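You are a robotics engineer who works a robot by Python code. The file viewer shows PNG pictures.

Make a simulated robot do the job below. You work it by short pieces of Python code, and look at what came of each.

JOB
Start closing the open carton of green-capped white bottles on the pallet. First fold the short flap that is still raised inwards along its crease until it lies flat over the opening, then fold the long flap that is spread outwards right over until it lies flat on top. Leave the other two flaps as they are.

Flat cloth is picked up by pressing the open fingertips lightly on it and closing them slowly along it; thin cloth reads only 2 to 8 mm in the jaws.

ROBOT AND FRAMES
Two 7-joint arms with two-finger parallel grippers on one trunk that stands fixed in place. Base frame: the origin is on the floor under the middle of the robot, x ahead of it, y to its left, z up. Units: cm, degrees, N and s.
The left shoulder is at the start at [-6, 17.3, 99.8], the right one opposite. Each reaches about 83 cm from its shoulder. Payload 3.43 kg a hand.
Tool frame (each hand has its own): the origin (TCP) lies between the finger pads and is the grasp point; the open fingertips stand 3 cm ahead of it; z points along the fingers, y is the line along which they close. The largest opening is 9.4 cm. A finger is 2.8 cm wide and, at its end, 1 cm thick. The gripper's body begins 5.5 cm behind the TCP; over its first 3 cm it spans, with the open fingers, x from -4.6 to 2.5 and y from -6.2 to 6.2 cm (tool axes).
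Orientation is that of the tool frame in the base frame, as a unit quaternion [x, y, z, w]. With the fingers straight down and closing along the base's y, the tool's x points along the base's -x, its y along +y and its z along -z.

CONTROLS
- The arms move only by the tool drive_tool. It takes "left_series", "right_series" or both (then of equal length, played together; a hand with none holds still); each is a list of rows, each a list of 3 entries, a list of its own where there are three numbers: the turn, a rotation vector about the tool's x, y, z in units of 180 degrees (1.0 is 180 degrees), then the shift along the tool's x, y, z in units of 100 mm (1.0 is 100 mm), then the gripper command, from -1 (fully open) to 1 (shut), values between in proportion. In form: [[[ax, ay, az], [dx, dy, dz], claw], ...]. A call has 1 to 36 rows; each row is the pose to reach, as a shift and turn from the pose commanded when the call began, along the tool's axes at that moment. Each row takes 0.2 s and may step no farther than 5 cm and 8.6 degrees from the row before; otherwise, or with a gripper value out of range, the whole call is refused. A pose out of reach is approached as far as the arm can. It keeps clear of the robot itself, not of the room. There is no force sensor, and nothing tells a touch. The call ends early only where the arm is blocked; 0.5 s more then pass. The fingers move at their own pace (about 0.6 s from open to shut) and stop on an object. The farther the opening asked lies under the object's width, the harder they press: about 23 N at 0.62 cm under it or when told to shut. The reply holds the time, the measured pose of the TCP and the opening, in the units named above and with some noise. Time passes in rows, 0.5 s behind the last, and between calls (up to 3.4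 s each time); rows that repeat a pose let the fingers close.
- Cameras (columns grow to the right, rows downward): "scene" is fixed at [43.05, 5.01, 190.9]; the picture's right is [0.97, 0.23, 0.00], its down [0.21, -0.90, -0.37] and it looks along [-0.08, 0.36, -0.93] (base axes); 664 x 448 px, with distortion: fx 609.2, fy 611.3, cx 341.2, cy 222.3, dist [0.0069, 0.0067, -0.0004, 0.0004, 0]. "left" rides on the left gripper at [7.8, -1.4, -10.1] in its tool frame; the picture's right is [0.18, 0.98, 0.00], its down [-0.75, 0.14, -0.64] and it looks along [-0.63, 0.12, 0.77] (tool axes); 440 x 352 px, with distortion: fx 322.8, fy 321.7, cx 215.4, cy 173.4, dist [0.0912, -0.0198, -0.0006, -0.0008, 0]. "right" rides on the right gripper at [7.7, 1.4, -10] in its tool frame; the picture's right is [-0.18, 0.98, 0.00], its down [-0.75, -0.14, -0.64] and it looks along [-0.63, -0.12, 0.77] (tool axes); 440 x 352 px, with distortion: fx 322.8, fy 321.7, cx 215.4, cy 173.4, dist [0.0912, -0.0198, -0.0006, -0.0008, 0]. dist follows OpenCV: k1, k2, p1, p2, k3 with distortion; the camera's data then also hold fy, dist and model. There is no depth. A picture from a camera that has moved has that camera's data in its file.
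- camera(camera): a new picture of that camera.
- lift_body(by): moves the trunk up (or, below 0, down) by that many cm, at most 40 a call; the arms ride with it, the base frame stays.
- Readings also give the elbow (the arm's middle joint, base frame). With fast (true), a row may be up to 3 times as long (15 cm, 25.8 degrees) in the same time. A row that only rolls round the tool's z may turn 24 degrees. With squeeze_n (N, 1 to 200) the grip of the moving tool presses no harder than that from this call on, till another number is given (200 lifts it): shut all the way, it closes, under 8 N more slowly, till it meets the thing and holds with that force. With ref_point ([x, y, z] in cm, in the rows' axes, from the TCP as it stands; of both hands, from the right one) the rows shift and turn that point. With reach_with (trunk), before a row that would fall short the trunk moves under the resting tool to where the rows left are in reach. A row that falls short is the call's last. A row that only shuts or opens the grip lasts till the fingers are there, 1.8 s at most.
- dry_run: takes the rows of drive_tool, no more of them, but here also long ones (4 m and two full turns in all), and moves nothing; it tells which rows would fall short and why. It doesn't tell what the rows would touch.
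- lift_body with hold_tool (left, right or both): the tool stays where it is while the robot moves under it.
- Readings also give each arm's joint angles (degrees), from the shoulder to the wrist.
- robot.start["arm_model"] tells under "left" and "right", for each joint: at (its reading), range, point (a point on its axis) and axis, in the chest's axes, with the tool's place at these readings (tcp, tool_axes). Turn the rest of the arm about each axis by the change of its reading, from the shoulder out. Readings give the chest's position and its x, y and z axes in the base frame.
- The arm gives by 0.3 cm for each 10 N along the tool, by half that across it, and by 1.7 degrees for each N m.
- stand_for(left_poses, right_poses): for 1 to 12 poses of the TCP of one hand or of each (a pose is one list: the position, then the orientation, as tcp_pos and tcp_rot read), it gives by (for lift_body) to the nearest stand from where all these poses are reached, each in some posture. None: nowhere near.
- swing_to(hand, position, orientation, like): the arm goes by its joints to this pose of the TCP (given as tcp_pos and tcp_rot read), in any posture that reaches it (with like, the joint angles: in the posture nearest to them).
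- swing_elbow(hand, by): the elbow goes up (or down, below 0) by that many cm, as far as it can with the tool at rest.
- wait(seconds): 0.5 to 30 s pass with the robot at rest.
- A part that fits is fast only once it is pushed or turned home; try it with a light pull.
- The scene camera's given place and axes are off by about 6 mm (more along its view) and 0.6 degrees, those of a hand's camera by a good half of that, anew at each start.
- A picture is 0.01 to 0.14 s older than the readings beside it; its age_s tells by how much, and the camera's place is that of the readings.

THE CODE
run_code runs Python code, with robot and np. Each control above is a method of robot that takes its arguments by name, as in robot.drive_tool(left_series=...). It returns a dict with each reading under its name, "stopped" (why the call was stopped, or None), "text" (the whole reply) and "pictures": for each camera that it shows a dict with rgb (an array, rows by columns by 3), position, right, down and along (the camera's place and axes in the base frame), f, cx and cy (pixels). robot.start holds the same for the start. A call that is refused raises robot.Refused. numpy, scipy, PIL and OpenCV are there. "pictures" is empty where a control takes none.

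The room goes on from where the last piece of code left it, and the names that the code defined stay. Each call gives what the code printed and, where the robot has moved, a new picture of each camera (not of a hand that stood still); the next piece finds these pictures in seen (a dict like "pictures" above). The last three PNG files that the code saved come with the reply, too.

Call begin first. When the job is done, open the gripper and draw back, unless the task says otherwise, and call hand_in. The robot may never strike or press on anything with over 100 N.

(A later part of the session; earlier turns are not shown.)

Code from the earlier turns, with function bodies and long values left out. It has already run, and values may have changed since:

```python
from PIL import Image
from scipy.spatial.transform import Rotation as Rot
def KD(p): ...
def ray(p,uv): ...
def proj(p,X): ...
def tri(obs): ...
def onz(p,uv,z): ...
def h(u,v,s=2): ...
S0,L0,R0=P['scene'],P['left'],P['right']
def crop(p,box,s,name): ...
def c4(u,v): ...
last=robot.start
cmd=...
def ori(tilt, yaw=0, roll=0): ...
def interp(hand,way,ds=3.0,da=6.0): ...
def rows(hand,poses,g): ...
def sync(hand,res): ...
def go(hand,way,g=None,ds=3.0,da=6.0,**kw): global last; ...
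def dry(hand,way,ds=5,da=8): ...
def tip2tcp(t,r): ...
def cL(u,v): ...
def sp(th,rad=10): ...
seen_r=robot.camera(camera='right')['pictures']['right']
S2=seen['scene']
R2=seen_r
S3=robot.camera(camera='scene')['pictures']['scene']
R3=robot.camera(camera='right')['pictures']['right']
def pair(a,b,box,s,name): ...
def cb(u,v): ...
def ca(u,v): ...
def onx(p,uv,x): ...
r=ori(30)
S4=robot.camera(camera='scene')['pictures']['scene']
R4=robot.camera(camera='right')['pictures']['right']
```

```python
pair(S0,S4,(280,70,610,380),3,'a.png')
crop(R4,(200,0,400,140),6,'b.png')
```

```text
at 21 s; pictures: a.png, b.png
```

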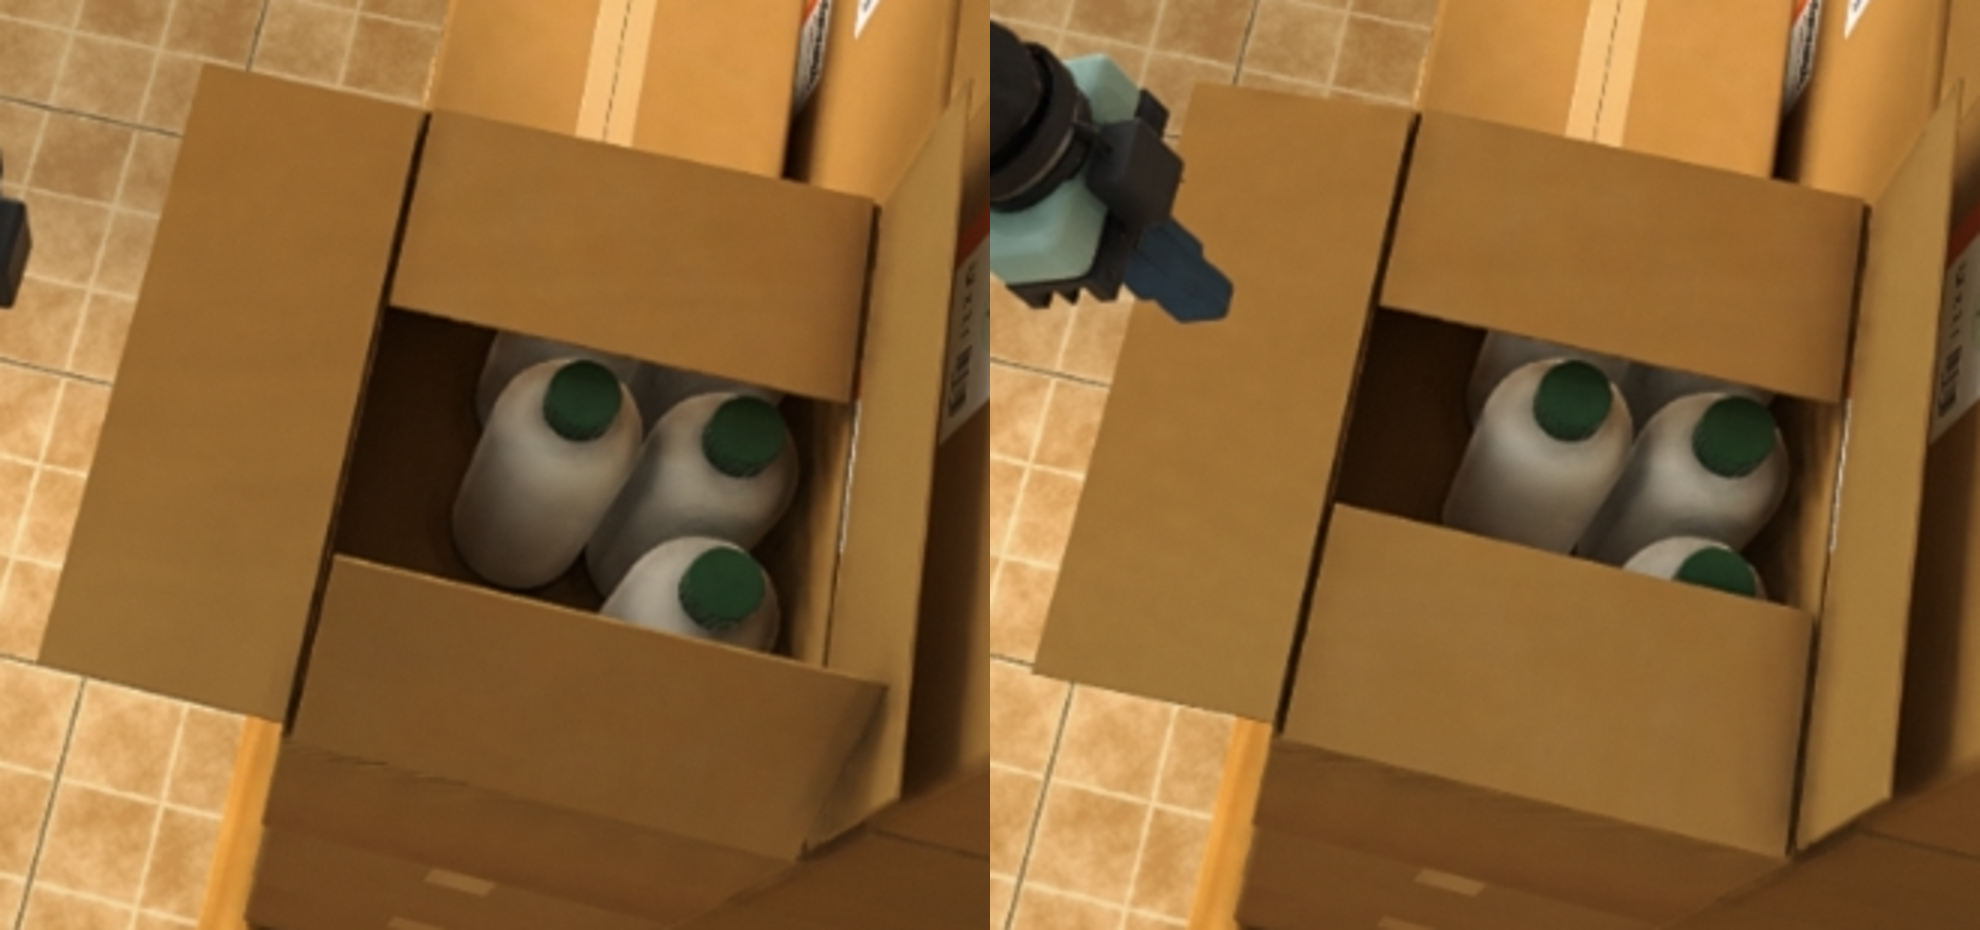

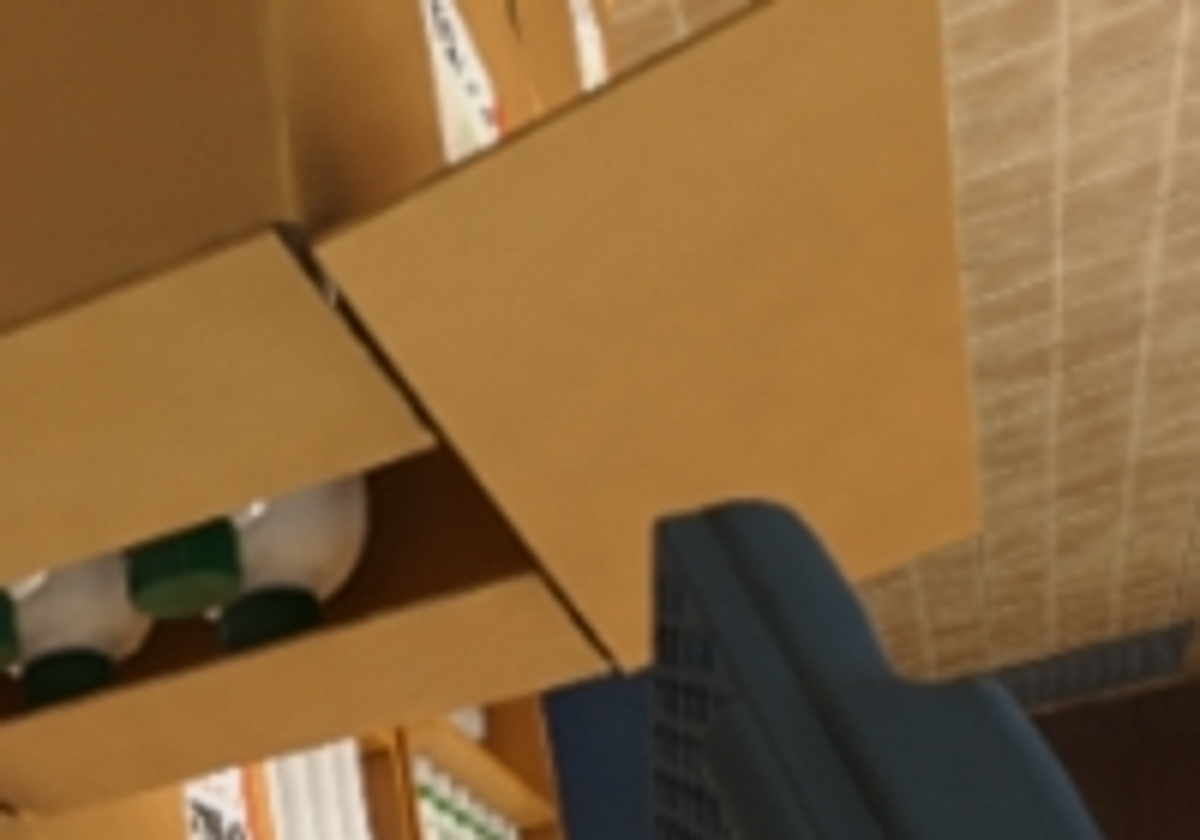

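```python
def c3(u,v): return (280+(u-990+.5)/3-.5,70+(v+.5)/3-.5)
def c6(u,v): return (200+(u+.5)/6-.5,(v+.5)/6-.5)
print('lo f',tri([(S4,c3(1193,84)),(R4,c6(980,533))]))
print('st near',tri([(S4,c3(1336,504)),(R4,c6(436,442))]))
HX,HZ=43.4,96.2
def tilt_of(th): return float(np.interp(th,[0,30,60,90,130,200],[30,35,50,68,88,90]))
def lp(th,rad=10.2,gap=0.2,y=46,tilt=None):
    a=np.radians(th); d=np.array([np.cos(a),0,np.sin(a)]); n=np.array([-np.sin(a),0,np.cos(a)])
    r=ori(tilt_of(th) if tilt is None else tilt)
    s=1.4*abs(r.apply([1,0,0])@n)
    tip=np.array([HX,y,HZ])+rad*d+(gap+s)*n
    return tip2tcp(tip,r),r
for t in range(200,-1,-20): print(t,lp(t)[0],tilt_of(t))
appr=[([24,46,112],ori(55)),([21,46,102],ori(80)),([21,46,90.5],ori(90)),([29.5,46,90.5],ori(90))]
dry('left',appr+[lp(t) for t in range(190,-1,-10)])
```

```text
lo f (array([30.34, 66.54, 94.62]), [0.58, 0.58])
st near (array([44.25, 41.06, 95.79]), [0.52, 0.52])
200 [31.33 46.   91.29] 90.0
180 [30.2  46.   94.63] 89.42857142857143
160 [30.29 46.   98.32] 88.85714285714286
140 [ 31.75  46.   101.85] 88.28571428571429
120 [ 34.42  46.   104.88] 83.0
100 [ 37.94  46.   106.98] 73.0
80 [ 41.9   46.   107.76] 62.0
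60 [ 45.82  46.   107.18] 50.0
40 [ 49.16  46.   105.21] 40.0
20 [ 51.16  46.   102.69] 33.333333333333336
0 [52.1 46.  99.7] 30.0
every row is in reach
at 21 s; pictures: scene
```

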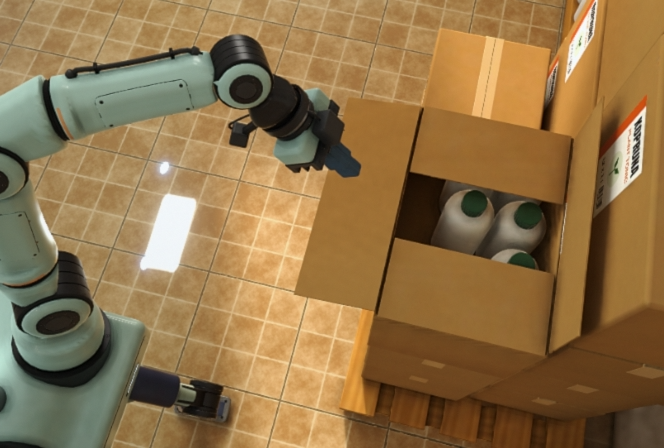

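```python
res=go('left',appr[:3],ds=2.5,da=5)
print(res['chest position'])
seen_r=robot.camera(camera='right')['pictures']['right']; Image.fromarray(seen_r['rgb']).save('r.png')
```

```text
left cmd [21.  46.  90.5] err [-0.02  0.4  -0.18] aerr [ 0.24 -0.32  0.41] w 0.01 q [-41.7, -83.6, -89.0, 133.8, 64.7, 14.0, -169.5] elb [-27.71, 41.02, 98.15] stop None
[-8.9, 0.1, 100.23]
at 25 s; pictures: scene, left, r.png
```

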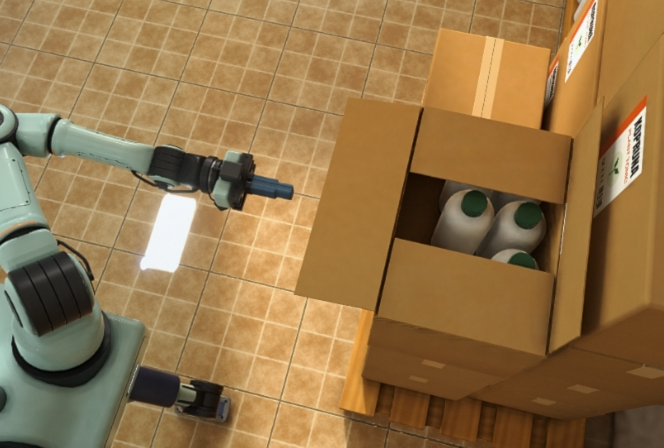

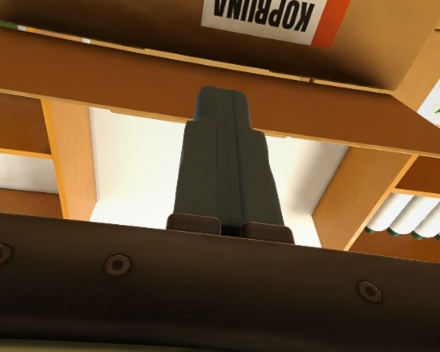

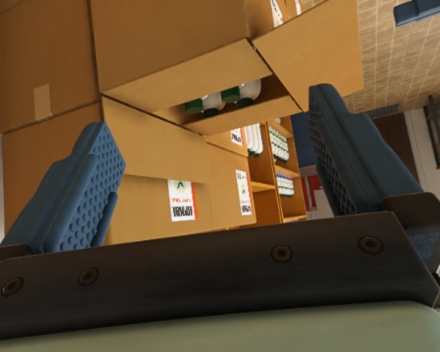

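```python
dry('left',appr[3:]+[lp(t) for t in range(195,-1,-7)])
```

```text
left hand would fall short: row 1, 2, 3, 4, 5, 6, 7, 8 (row 1: joint 2, 7 at its end (1 is at the shoulder); short by 2.2 cm and 1.0 degrees; another posture of the arm reaches the last pose; with reach_with the robot looks for a place from which the rows are in reach)
at 25 s; pictures: scene
```

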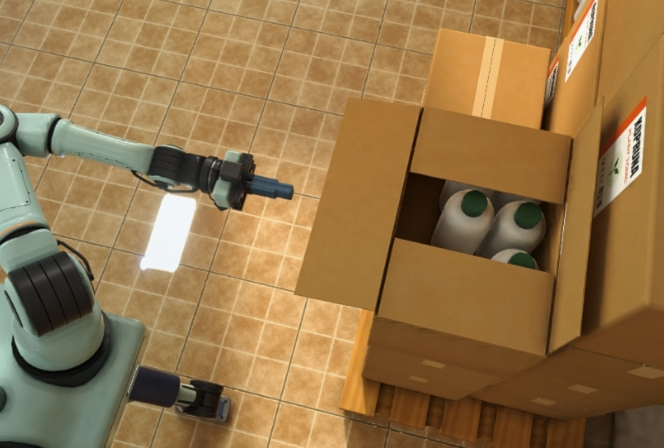

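```python
from scipy.optimize import least_squares
AM=robot.start['arm_model']['left']
CP=np.array(last['chest position']);CA=np.array(last['chest axes']).T
def fk(q,full=False):
    R=np.eye(3);t=np.zeros(3);pts=[]
    for i in range(7):
        p=np.array(AM['point'][i]);a=np.array(AM['axis'][i]);a=a/np.linalg.norm(a)
        pts.append(CP+CA@(R@p+t))
        Ri=Rot.from_rotvec(a*np.radians(q[i]-AM['at'][i])).as_matrix()
        t=R@(p-Ri@p)+t;R=R@Ri
    pos=CP+CA@(R@np.array(AM['tcp'])+t);Rm=CA@R@np.array(AM['tool_axes']).T
    return (pos,Rot.from_matrix(Rm),pts) if full else (pos,Rot.from_matrix(Rm))
q=last['left_joint angles'];print(fk(q)[0],fk(q)[1].as_quat(),last['left_tcp_pos'],last['left_tcp_rot'])
lo,hi=np.array(AM['range']).T
def ik(p,r,q0,w=0.002):
    def f(q):
        a,b=fk(q);return np.r_[a-p,np.degrees((b*r.inv()).as_rotvec())*0.5,w*(q-q0)]
    s=least_squares(f,np.clip(q0,lo+1,hi-1),bounds=(lo,hi),max_nfev=60);return s.x,np.linalg.norm(s.fun[:6])
rng=np.random.default_rng(0);sol=[]
for i in range(40):
    q,e=ik(np.array([22,46,90.5]),ori(90),rng.uniform(lo,hi)*0.7)
    if e<0.1: sol.append((min(np.min(q-lo),np.min(hi-q)),q))
sol.sort(key=lambda s:-s[0])
for m,q in sol: print(round(m),q.round(),fk(q,True)[2][3].round())
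```

```text
[21.03 46.39 90.49] [-0.    0.71  0.    0.71] [20.98, 46.4, 90.32] [-0.001, 0.705, 0.004, 0.709]
13 [ 97.  25.  26. 134. -78. -82.  -0.] [ -3.  43. 120.]
13 [ 89.  24.  17. 134. -77. -86.   0.] [ -2.  42. 120.]
13 [ 87.  24.  15. 134. -76. -87.   1.] [ -1.  42. 120.]
13 [ 96.  25.  25. 134. -78. -82.  -0.] [ -3.  43. 120.]
13 [ 71.  23.  -2. 134. -74. -93.   2.] [  2.  41. 120.]
13 [ 70.  23.  -4. 134. -74. -93.   2.] [  2.  41. 120.]
13 [ 76.  23.   3. 134. -75. -91.   2.] [  1.  42. 120.]
13 [ 63.  24. -12. 134. -73. -96.   3.] [  4.  41. 120.]
13 [ 57.  24. -18. 134. -72. -99.   4.] [  5.  41. 120.]
13 [ 59.  24. -16. 134. -72. -98.   4.] [  5.  41. 120.]
13 [ 60.  24. -15. 134. -72. -98.   4.] [  4.  41. 120.]
13 [  52.   25.  -24.  134.  -71. -101.    5.] [  6.  40. 120.]
13 [ -49.  -50. -110.  134.  -88.  -49.   -5.] [-18.  44. 113.]
13 [ -49.  -51. -108.  134.  -88.  -48.   -5.] [-19.  44. 113.]
13 [-44. -69. -96. 134. -96. -28.  -4.] [-25.  43. 105.]
9 [ -44.  -75.  -93.  134. -100.  -22.   -2.] [-26.  43. 102.]
3 [  34.   31.  -46.  134.  -66. -112.    9.] [ 11.  38. 118.]
0 [ -44.  -84.  -88.  134. -112.  -12.    7.] [-27.  42.  98.]
0 [ -44.  -84.  -88.  134. -112.  -12.    7.] [-27.  42.  98.]
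0 [  38.   29.  -41.  134.  113.  109. -172.] [ 10.  39. 118.]
0 [ -43.  -84.  -88.  134.   67.   12. -172.] [-27.  42.  98.]
0 [ -43.  -84.  -88.  134.   67.   12. -172.] [-27.  42.  98.]
0 [ -44.  -84.  -88.  134. -112.  -12.    7.] [-27.  42.  98.]
0 [ -43.  -84.  -88.  134.   67.   12. -172.] [-27.  42.  98.]
0 [129.  46.  68. 134. -87. -53.  -5.] [-17.  44. 114.]
0 [ -43.  -84.  -88.  134.   67.   12. -172.] [-27.  42.  98.]
0 [ -44.  -84.  -88.  134. -112.  -12.    7.] [-27.  42.  98.]
0 [ -43.  -84.  -88.  134.   67.   12. -172.] [-27.  42.  98.]
at 25 s; pictures: none, as the robot has not moved
```

```python
qa=np.array(last['left_joint angles'])
qb,e=ik(np.array([21,46,90.5]),ori(90),np.array([80,23,7,134,-75,-89,1.]));print(qb,e)
def sweep(qa,qb):
    for s in np.linspace(0,1,11):
        p,r,pts=fk(qa+(qb-qa)*s,True);print(round(s,1),'tip',(p+r.apply([0,0,3])).round(),'cam',(p+r.apply([7.8,-1.4,-10.1])).round(),'wr',pts[5].round(),'el',pts[3].round())
sweep(qa,qb)
q=qb
for p,r in appr[3:]+[lp(t) for t in range(195,-1,-15)]:
    q,e=ik(np.array(p,float),r,q);print(q.round(),round(e,2))
dry('left',[([21,46,102],ori(80)),([22,46,114],ori(55))])
```

```text
[ 81.06  23.41   6.4  134.26 -77.   -90.62   1.17] 3.54096187487502e-05
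0.0 tip [24. 46. 90.] cam [11. 45. 83.] wr [ 1. 46. 90.] el [-28.  41.  98.]
0.1 tip [19. 53. 92.] cam [ 4. 50. 87.] wr [-3. 48. 98.] el [-30.  38. 107.]
0.2 tip [13. 59. 95.] cam [-1. 54. 93.] wr [ -5.  48. 105.] el [-30.  34. 115.]
0.3 tip [  9.  63. 101.] cam [ -4.  55. 100.] wr [ -5.  47. 110.] el [-27.  30. 121.]
0.4 tip [  8.  65. 107.] cam [ -4.  56. 105.] wr [ -3.  45. 113.] el [-22.  27. 127.]
0.5 tip [ 11.  65. 112.] cam [ -1.  57. 108.] wr [  0.  45. 113.] el [-15.  25. 130.]
0.6 tip [ 17.  63. 111.] cam [  4.  57. 107.] wr [  3.  45. 111.] el [ -9.  26. 131.]
0.7 tip [ 23.  61. 106.] cam [  8.  57. 102.] wr [  4.  46. 107.] el [ -4.  28. 130.]
0.8 tip [26. 56. 99.] cam [11. 55. 95.] wr [  4.  46. 102.] el [  0.  32. 128.]
0.9 tip [26. 51. 93.] cam [12. 51. 87.] wr [ 3. 47. 96.] el [  1.  37. 124.]
1.0 tip [24. 46. 91.] cam [11. 45. 83.] wr [ 1. 46. 91.] el [  0.  42. 120.]
[ 72.  25.  13. 128. -65. -81.   2.] 0.0
[ 71.  22.  14. 128. -63. -79.   5.] 0.0
[ 72.  17.  13. 130. -64. -78.   8.] 0.0
[ 72.  11.  14. 130. -64. -76.  13.] 0.0
[ 71.   6.  14. 130. -64. -74.  18.] 0.0
[ 70.   3.  15. 128. -63. -70.  23.] 0.0
[ 69.  -2.  17. 123. -66. -60.  31.] 0.0
[ 67.  -4.  20. 117. -74. -47.  44.] 0.0
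[ 64.  -3.  24. 108. -89. -36.  60.] 0.0
[  60.    1.   26.   98. -121.  -28.   92.] 0.0
[  46.    7.   19.   85. -156.  -31.  127.] 0.0
[  20.   14.   -7.   74. -164.  -40.  137.] 0.0
[  10.   23.  -21.   61. -164.  -51.  141.] 0.0
[  10.   27.  -22.   57. -164.  -53.  142.] 0.0
[  11.   31.  -22.   54. -164.  -54.  143.] 0.0
every row is in reach
at 25 s; pictures: scene
```

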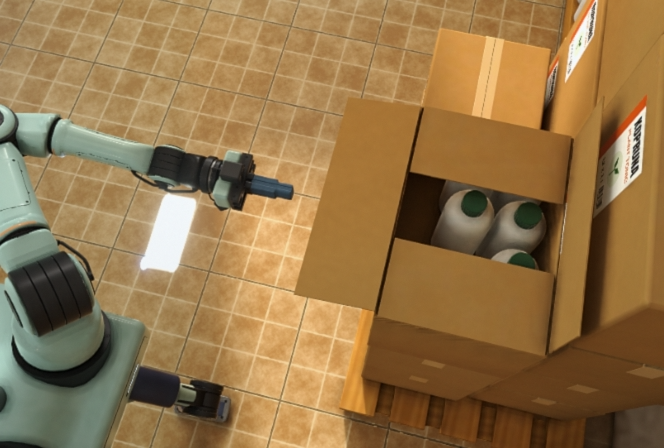

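```python
ROLL=-90
dry('left',[([21,46,90.5],ori(90,0,ROLL))])
res=go('left',[([21,46,90.5],ori(90,0,ROLL))],da=8)
def lp(th,rad=10.2,gap=0.2,y=46,tilt=None):
    a=np.radians(th); d=np.array([np.cos(a),0,np.sin(a)]); n=np.array([-np.sin(a),0,np.cos(a)])
    r=ori(tilt_of(th) if tilt is None else tilt,0,ROLL)
    s=1.4*abs(r.apply([1,0,0])@n)+1.0*abs(r.apply([0,1,0])@n)
    tip=np.array([HX,y,HZ])+rad*d+(gap+s)*n
    return tip2tcp(tip,r),r
arc=[([25,46,90.5],ori(90,0,ROLL)),([29.5,46,90.5],ori(90,0,ROLL))]+[lp(t) for t in range(195,-1,-7)]
dry('left',arc)
```

```text
every row is in reach
left cmd [21.  46.  90.5] err [ 0.03 -0.03 -0.09] aerr [ 0.23 -0.11  0.11] w 0.01 q [-42.9, -66.2, -98.3, 134.0, 83.1, 31.8, -92.4] elb [-24.72, 43.19, 106.52] stop None
every row is in reach
at 28 s; pictures: scene, left
```

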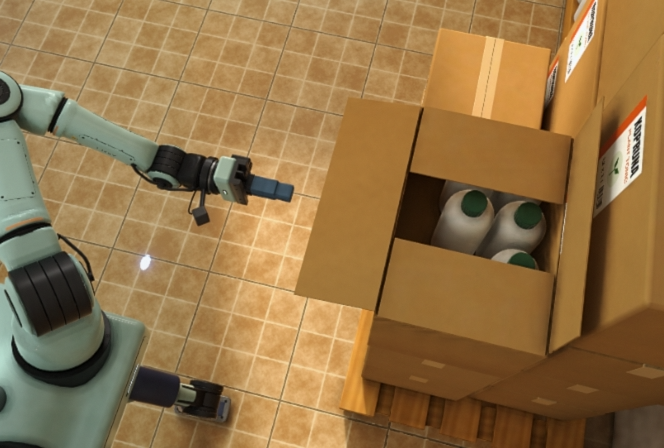

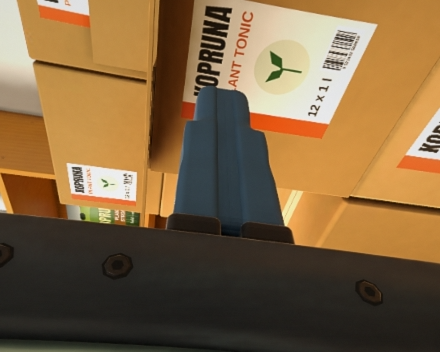

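```python
res=go('left',arc[:2],ds=2)
res=go('left',[lp(t) for t in range(195,134,-5)],ds=1.5)
seen_r=robot.camera(camera='right')['pictures']['right']; Image.fromarray(seen_r['rgb']).resize((880,704)).save('r.png')
dry('left',[lp(t) for t in range(130,-1,-5)])
```

```text
left cmd [29.5 46.  90.5] err [0.05 0.02 0.04] aerr [ 0.23 -0.11  0.11] w 0.01 q [-59.4, -65.7, -97.6, 127.7, 105.3, 28.4, -110.2] elb [-17.5, 47.14, 103.84] stop None
left cmd [ 32.53  46.   102.85] err [-0.07  0.1  -0.01] aerr [-0.12 -0.25 -0.11] w 0.01 q [-52.6, -50.5, -77.5, 126.9, 119.4, 21.2, -100.6] elb [-15.83, 44.83, 113.95] stop None
every row is in reach
at 33 s; pictures: scene, left, r.png
```

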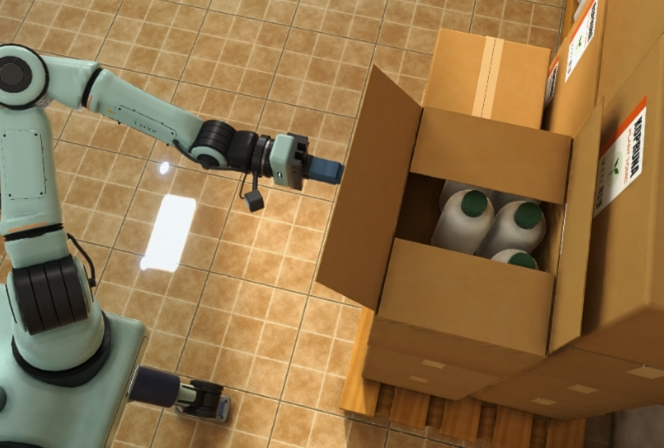

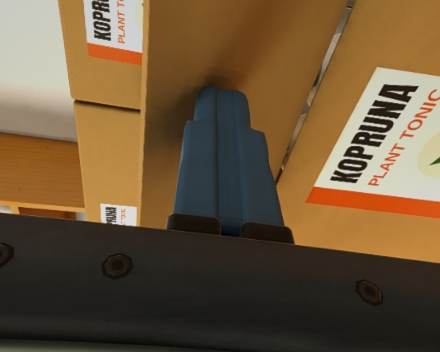

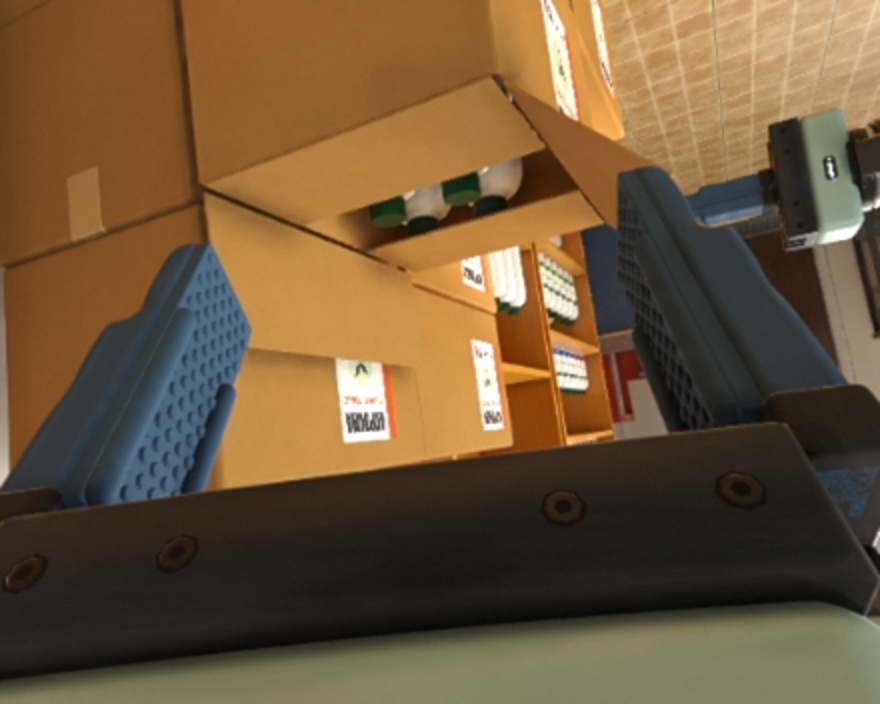

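```python
res=go('left',[lp(t) for t in range(130,69,-4)],ds=1.5,da=4)
seen_r=robot.camera(camera='right')['pictures']['right']; Image.fromarray(seen_r['rgb']).resize((880,704)).save('r.png')
dry('left',[lp(t) for t in range(66,-1,-4)])
```

```text
left cmd [ 43.99  46.   107.61] err [0.01 0.19 0.02] aerr [-0.07 -0.1  -0.04] w 0.01 q [-78.7, -31.4, -79.4, 92.7, 132.8, -28.2, -94.0] elb [-2.46, 42.65, 119.6] stop None
every row is in reach
at 37 s; pictures: scene, left, r.png
```

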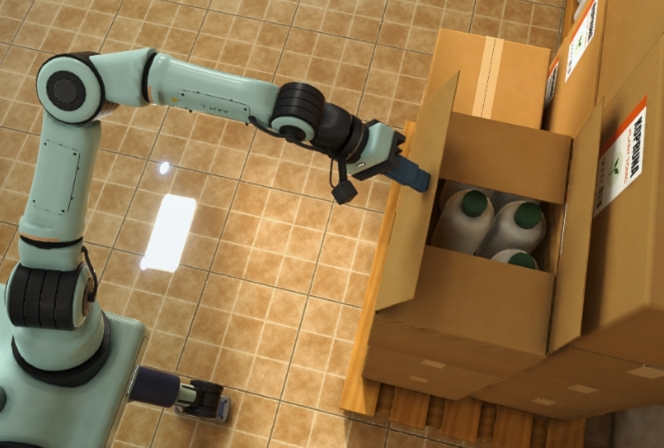

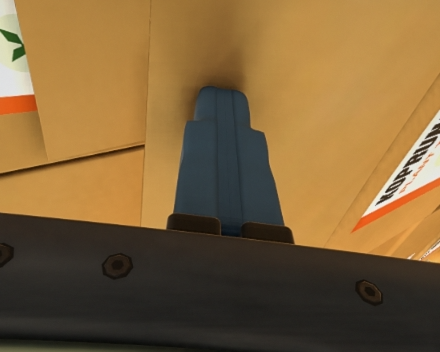

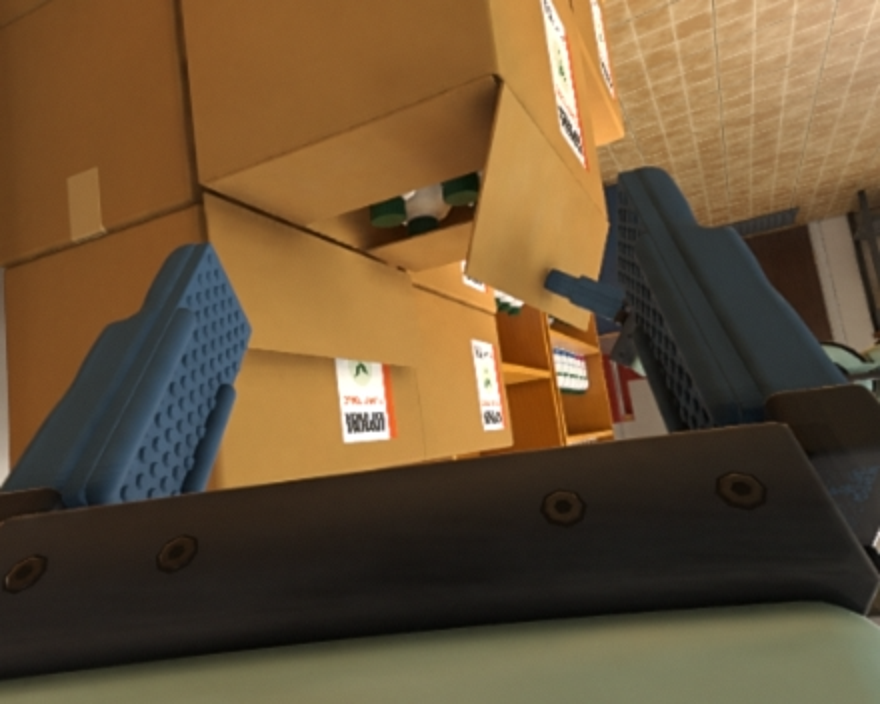

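```python
res=go('left',[lp(t) for t in range(66,5,-4)],ds=1.5,da=4)
seen_r=robot.camera(camera='right')['pictures']['right']; crop(seen_r,(80,0,380,220),4,'r.png')
```

```text
left cmd [ 51.93  46.   100.46] err [0.01 0.15 0.03] aerr [-0.06 -0.28 -0.1 ] w 0.01 q [-126.7, -41.0, -110.6, 55.1, 124.4, -63.2, -96.4] elb [12.12, 40.42, 113.89] stop None
at 41 s; pictures: scene, left, r.png
```

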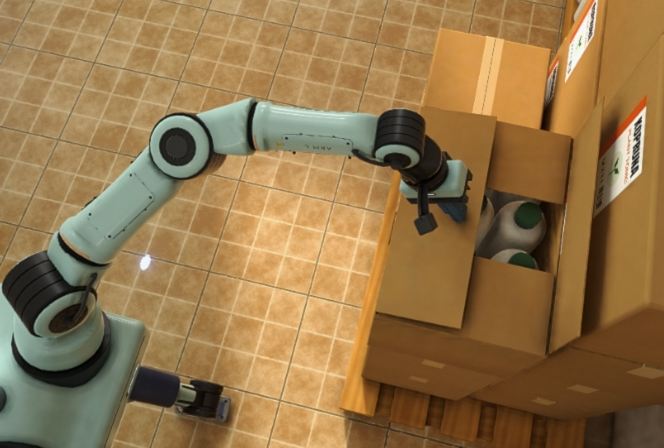

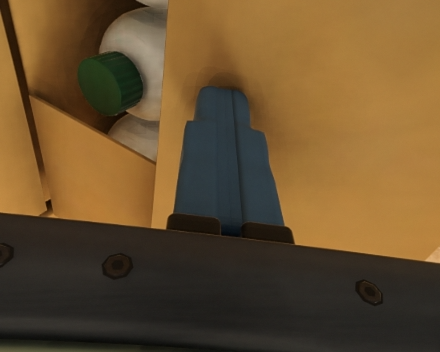

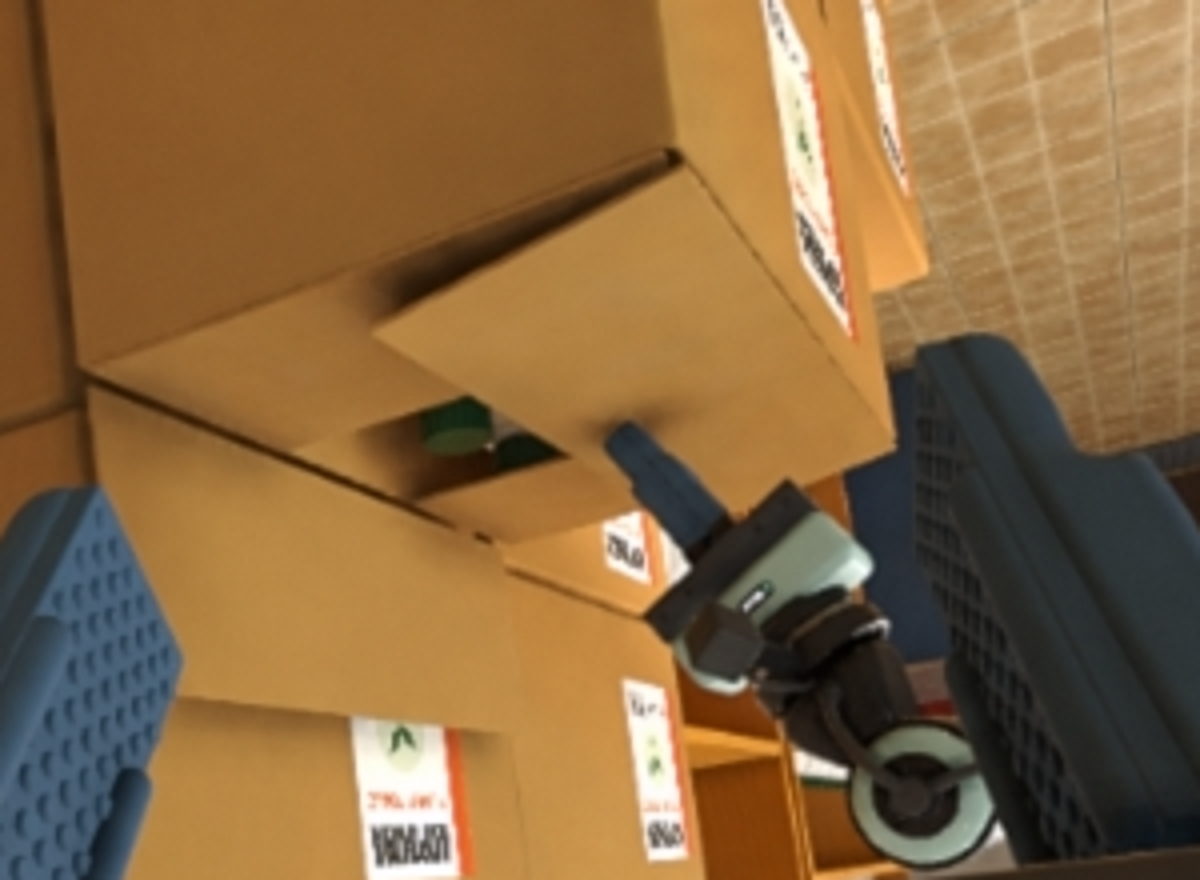

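```python
dry('left',[lp(4),lp(2),lp(0),lp(-1)])
res=go('left',[lp(4),lp(2),lp(1),lp(0)],ds=0.4)
R5=robot.camera(camera='right')['pictures']['right']; crop(R5,(80,0,380,220),4,'r.png')
```

```text
every row is in reach
left cmd [52.1 46.  99.5] err [-0.03  0.09  0.08] aerr [-0.02 -0.33  0.08] w 0.01 q [-127.7, -42.1, -111.2, 54.4, 123.5, -63.9, -96.2] elb [12.67, 40.09, 113.61] stop None
at 42 s; pictures: scene, left, r.png
```

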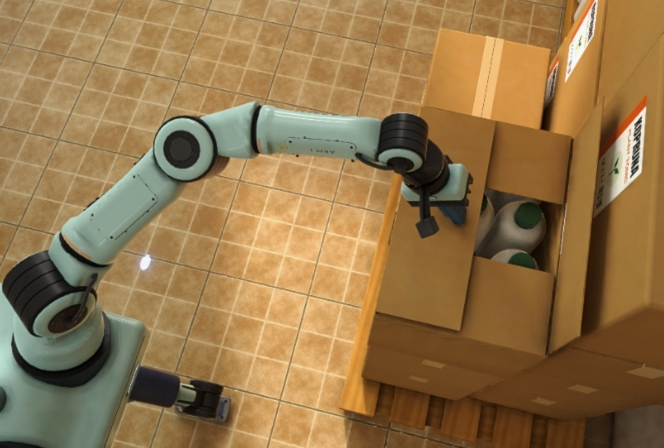

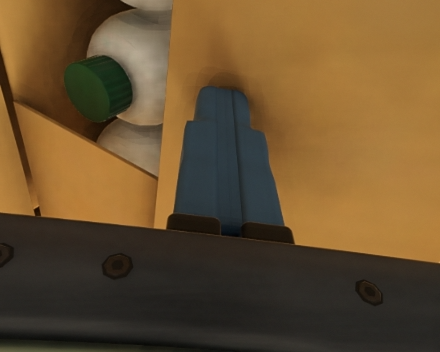

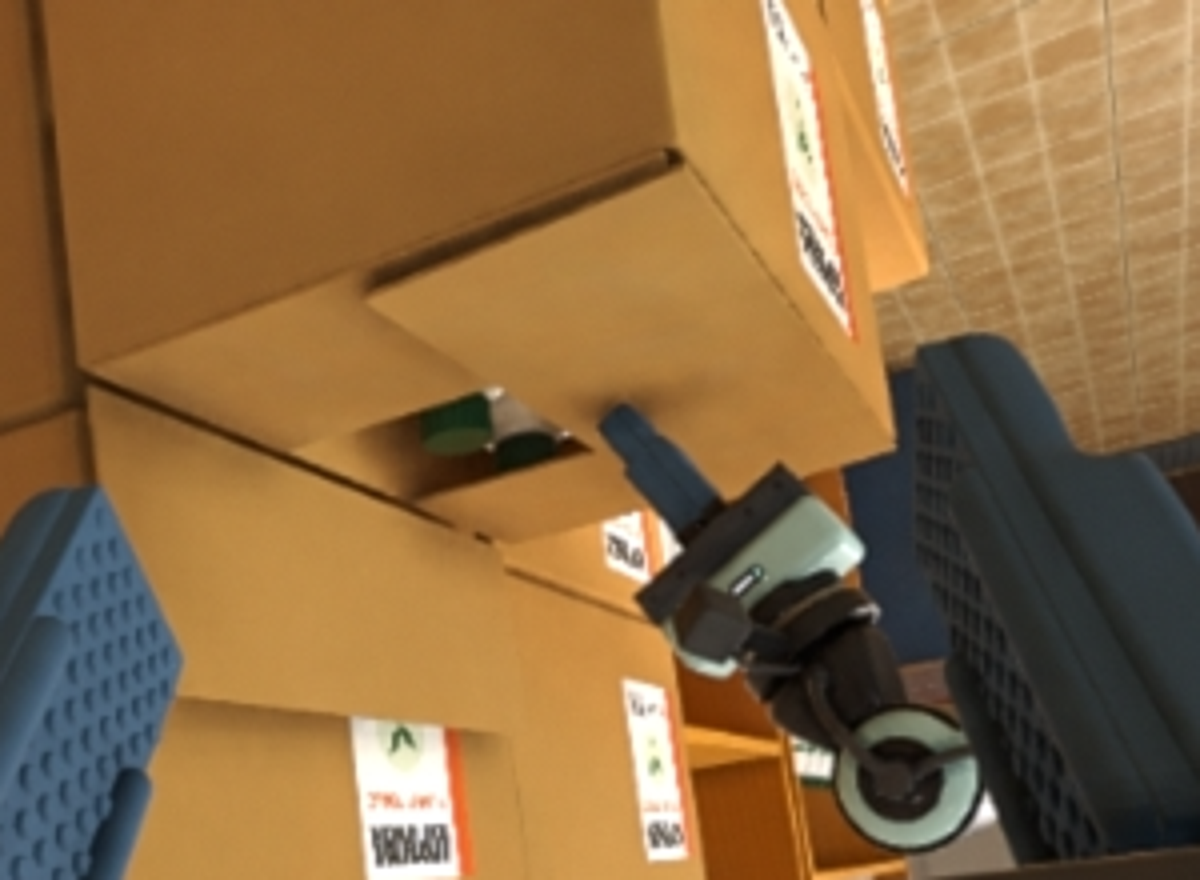

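```python
def cr(u,v): return (80+(u+.5)/4-.5,(v+.5)/4-.5)
def ony(p,uv,y):
    o,d=ray(p,uv); return o+d*(y-o[1])/d[1]
print(ony(R5,cr(686,166),28.1),ony(R5,cr(367,297),28.1))
S5=seen['scene']; crop(S5,(350,80,610,380),4,'a.png')
```

```text
[44.12 28.1  96.1 ] [57.49 28.1  96.5 ]
at 42 s; pictures: a.png
```

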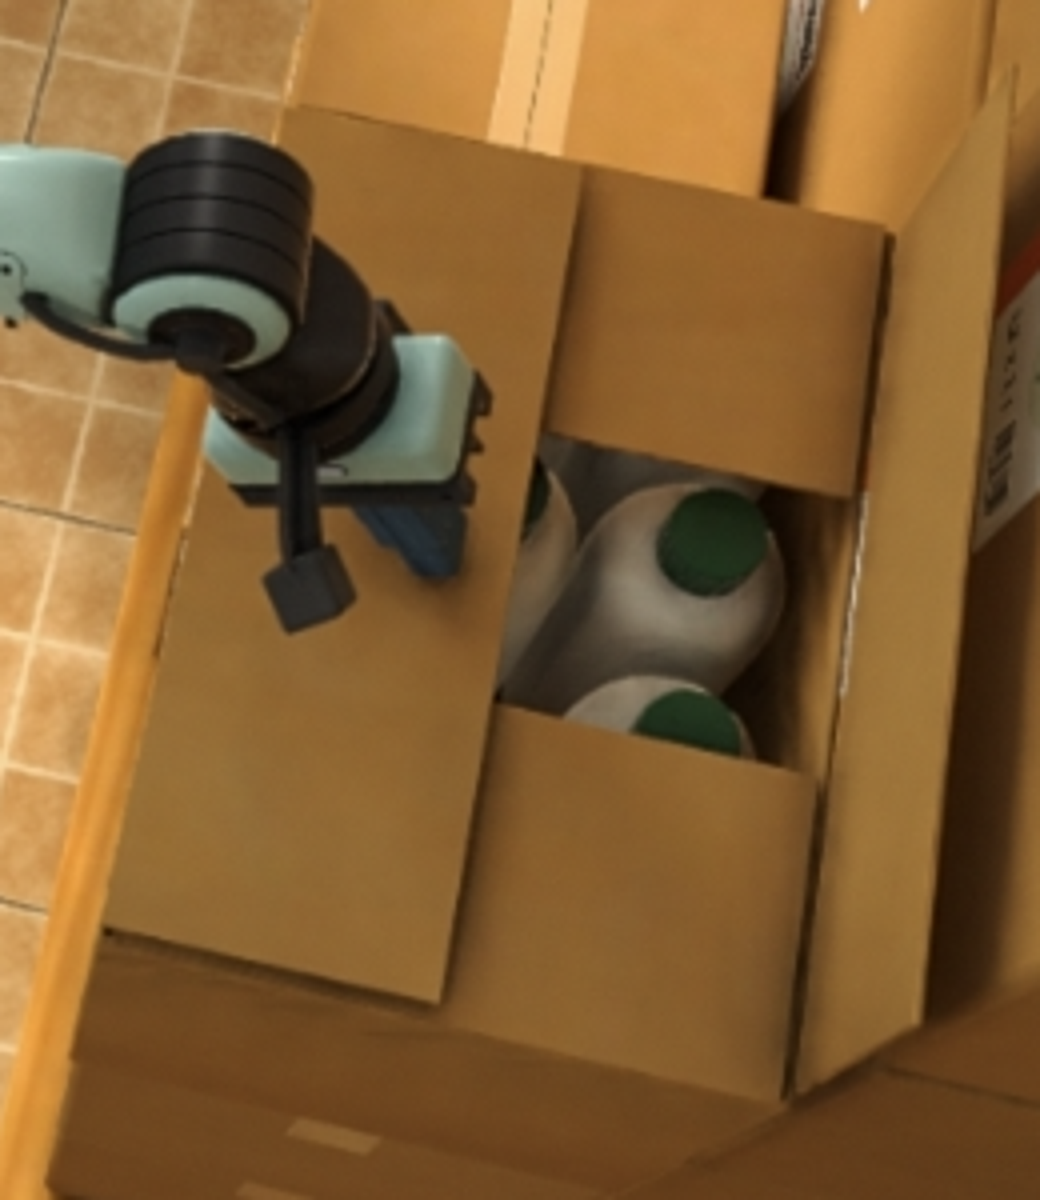

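```python
p,r=lp(0)
res=go('left',[(p-[0,0,0.35],r)],ds=0.2)
R6=robot.camera(camera='right')['pictures']['right']
dry('left',[(p+[-1,0,5],r),([40,46,114],r),([30,42,118],r)])
res=go('left',[(p+[-1,0,5],r)],ds=1.5)
R7=robot.camera(camera='right')['pictures']['right']
pair(R6,R7,(90,20,320,150),4,'b.png')
```

```text
left cmd [52.1  46.   99.15] err [-0.02  0.2   0.07] aerr [-0.16 -0.16 -0.04] w 0.01 q [-127.4, -42.3, -111.2, 54.8, 123.3, -63.5, -96.2] elb [12.82, 40.23, 113.16] stop None
every row is in reach
left cmd [ 51.1  46.  104.5] err [-0.15  0.1   0.14] aerr [-0.16 -0.35 -0.04] w 0.01 q [-128.8, -39.4, -108.0, 49.4, 123.8, -70.8, -97.9] elb [12.21, 39.37, 115.3] stop None
at 44 s; pictures: scene, left, b.png
```

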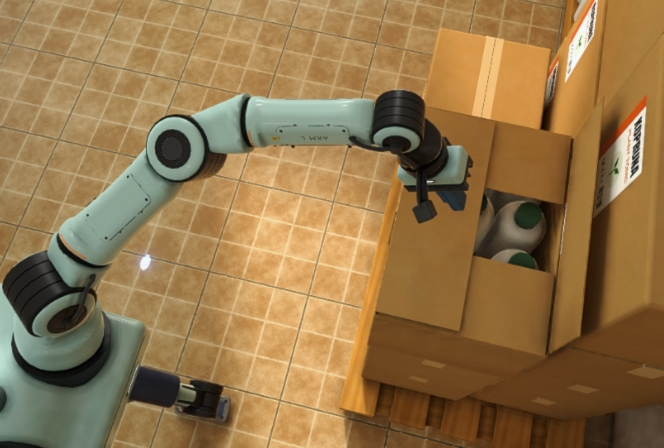

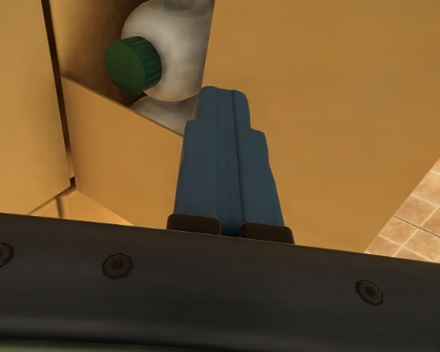

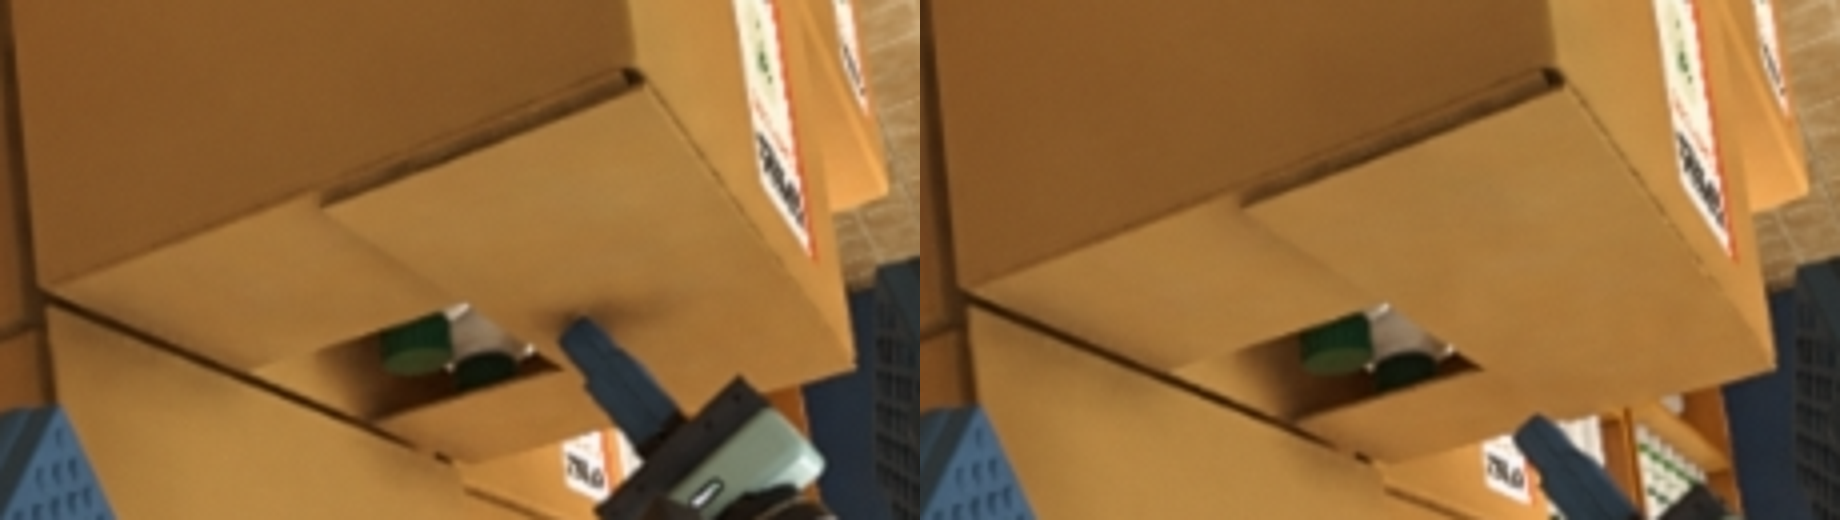

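```python
res=go('left',[([40,46,114],r),([28,43,119],r)],ds=2.5)
res=go('left',[cmd['left']]*4,g=-1)
robot.wait(seconds=8)
S8=robot.camera(camera='scene')['pictures']['scene'];R8=robot.camera(camera='right')['pictures']['right']
pair(S0,S8,(280,20,664,420),2,'a.png'); pair(R7,R8,(90,20,320,200),4,'b.png')
def cq(u,v): return (90+(u+.5)/4-.5,20+(v+.5)/4-.5)
print(ony(R7,cq(645,86),28.1),ony(R7,cq(322,209),28.1))
```

```text
left cmd [ 28.  43. 119.] err [-0.01  0.16 -0.25] aerr [ 0.02 -0.33 -0.08] w 0.01 q [-56.0, -31.7, -39.3, 84.3, 135.6, -82.0, -91.7] elb [-8.91, 39.7, 122.92] stop None
left cmd [ 28.  43. 119.] err [-0.05  0.17 -0.23] aerr [-0.16 -0.35 -0.04] w 9.37 q [-56.0, -31.7, -39.3, 84.2, 135.7, -82.1, -91.7] elb [-8.91, 39.7, 122.92] stop None
[44.16 28.1  96.09] [57.67 28.1  96.12]
at 56 s; pictures: scene, left, a.png, b.png
```

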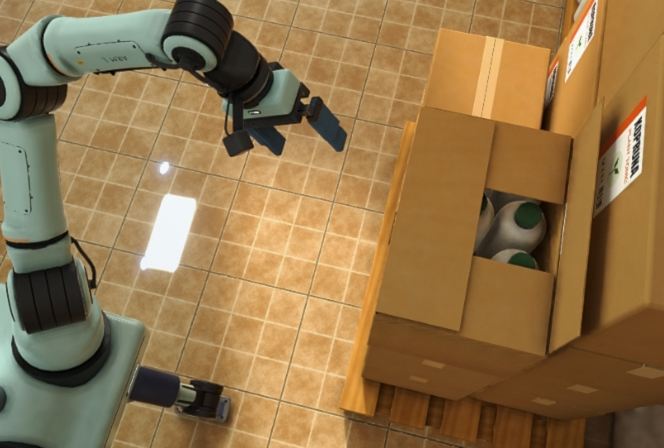

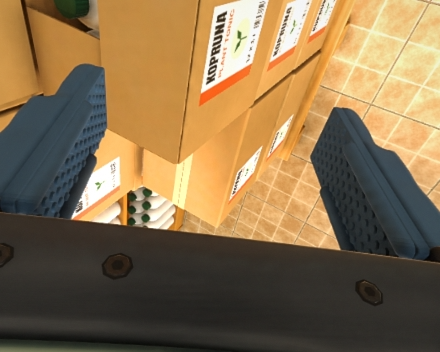

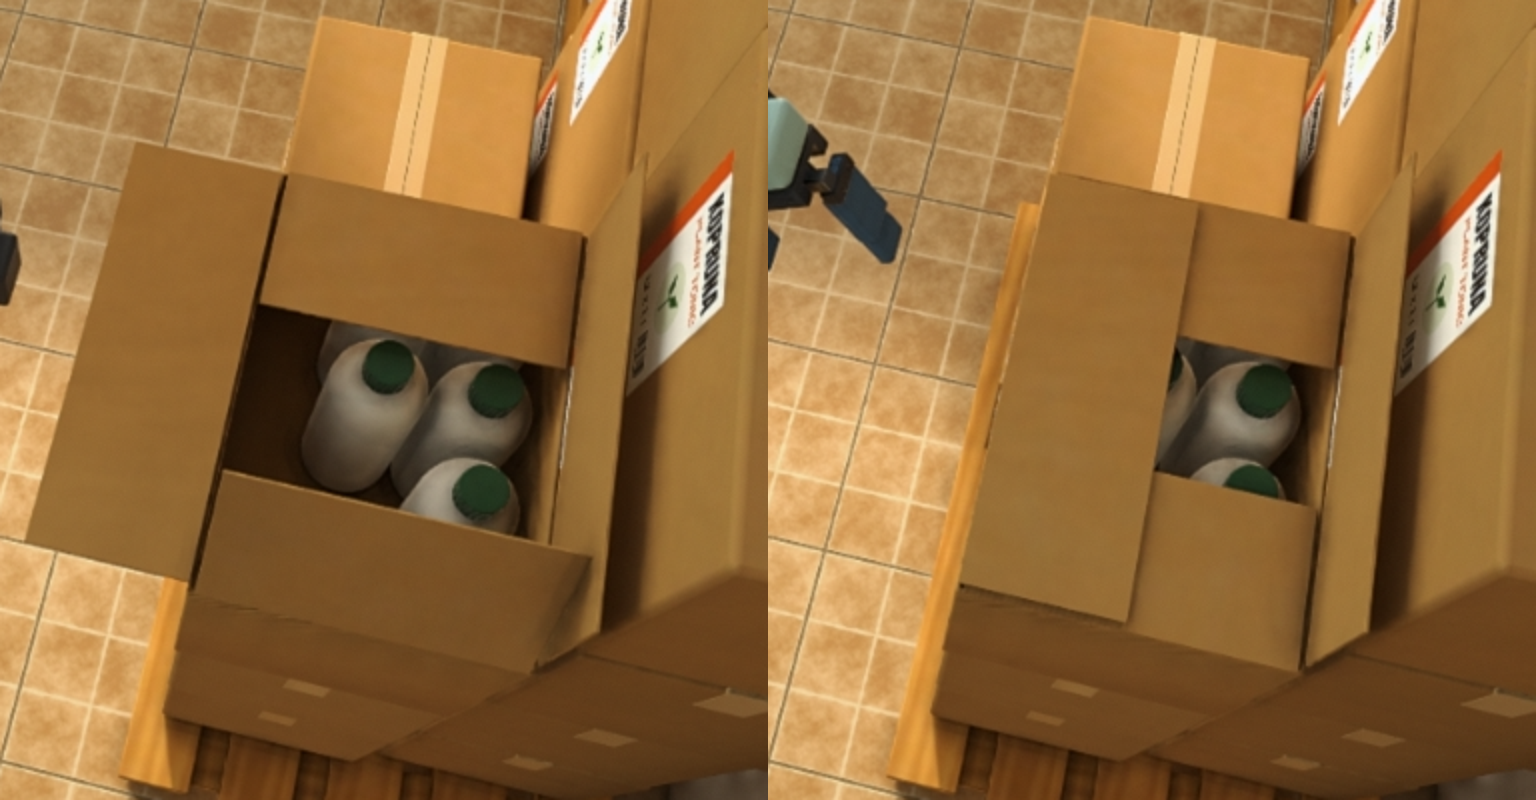

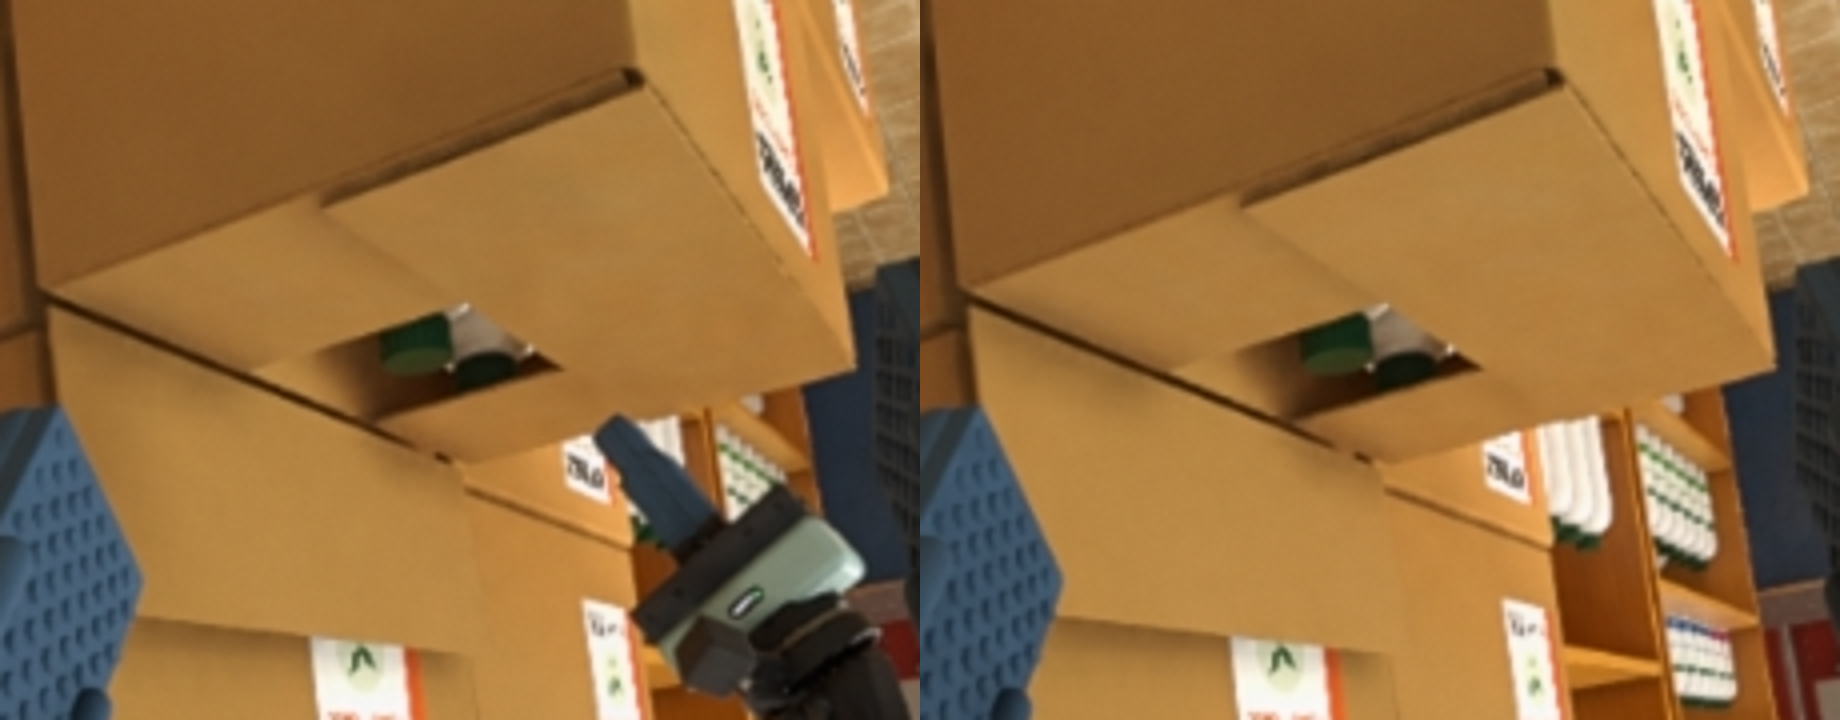

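Request:
hand_in()

```text
Handed in.
```

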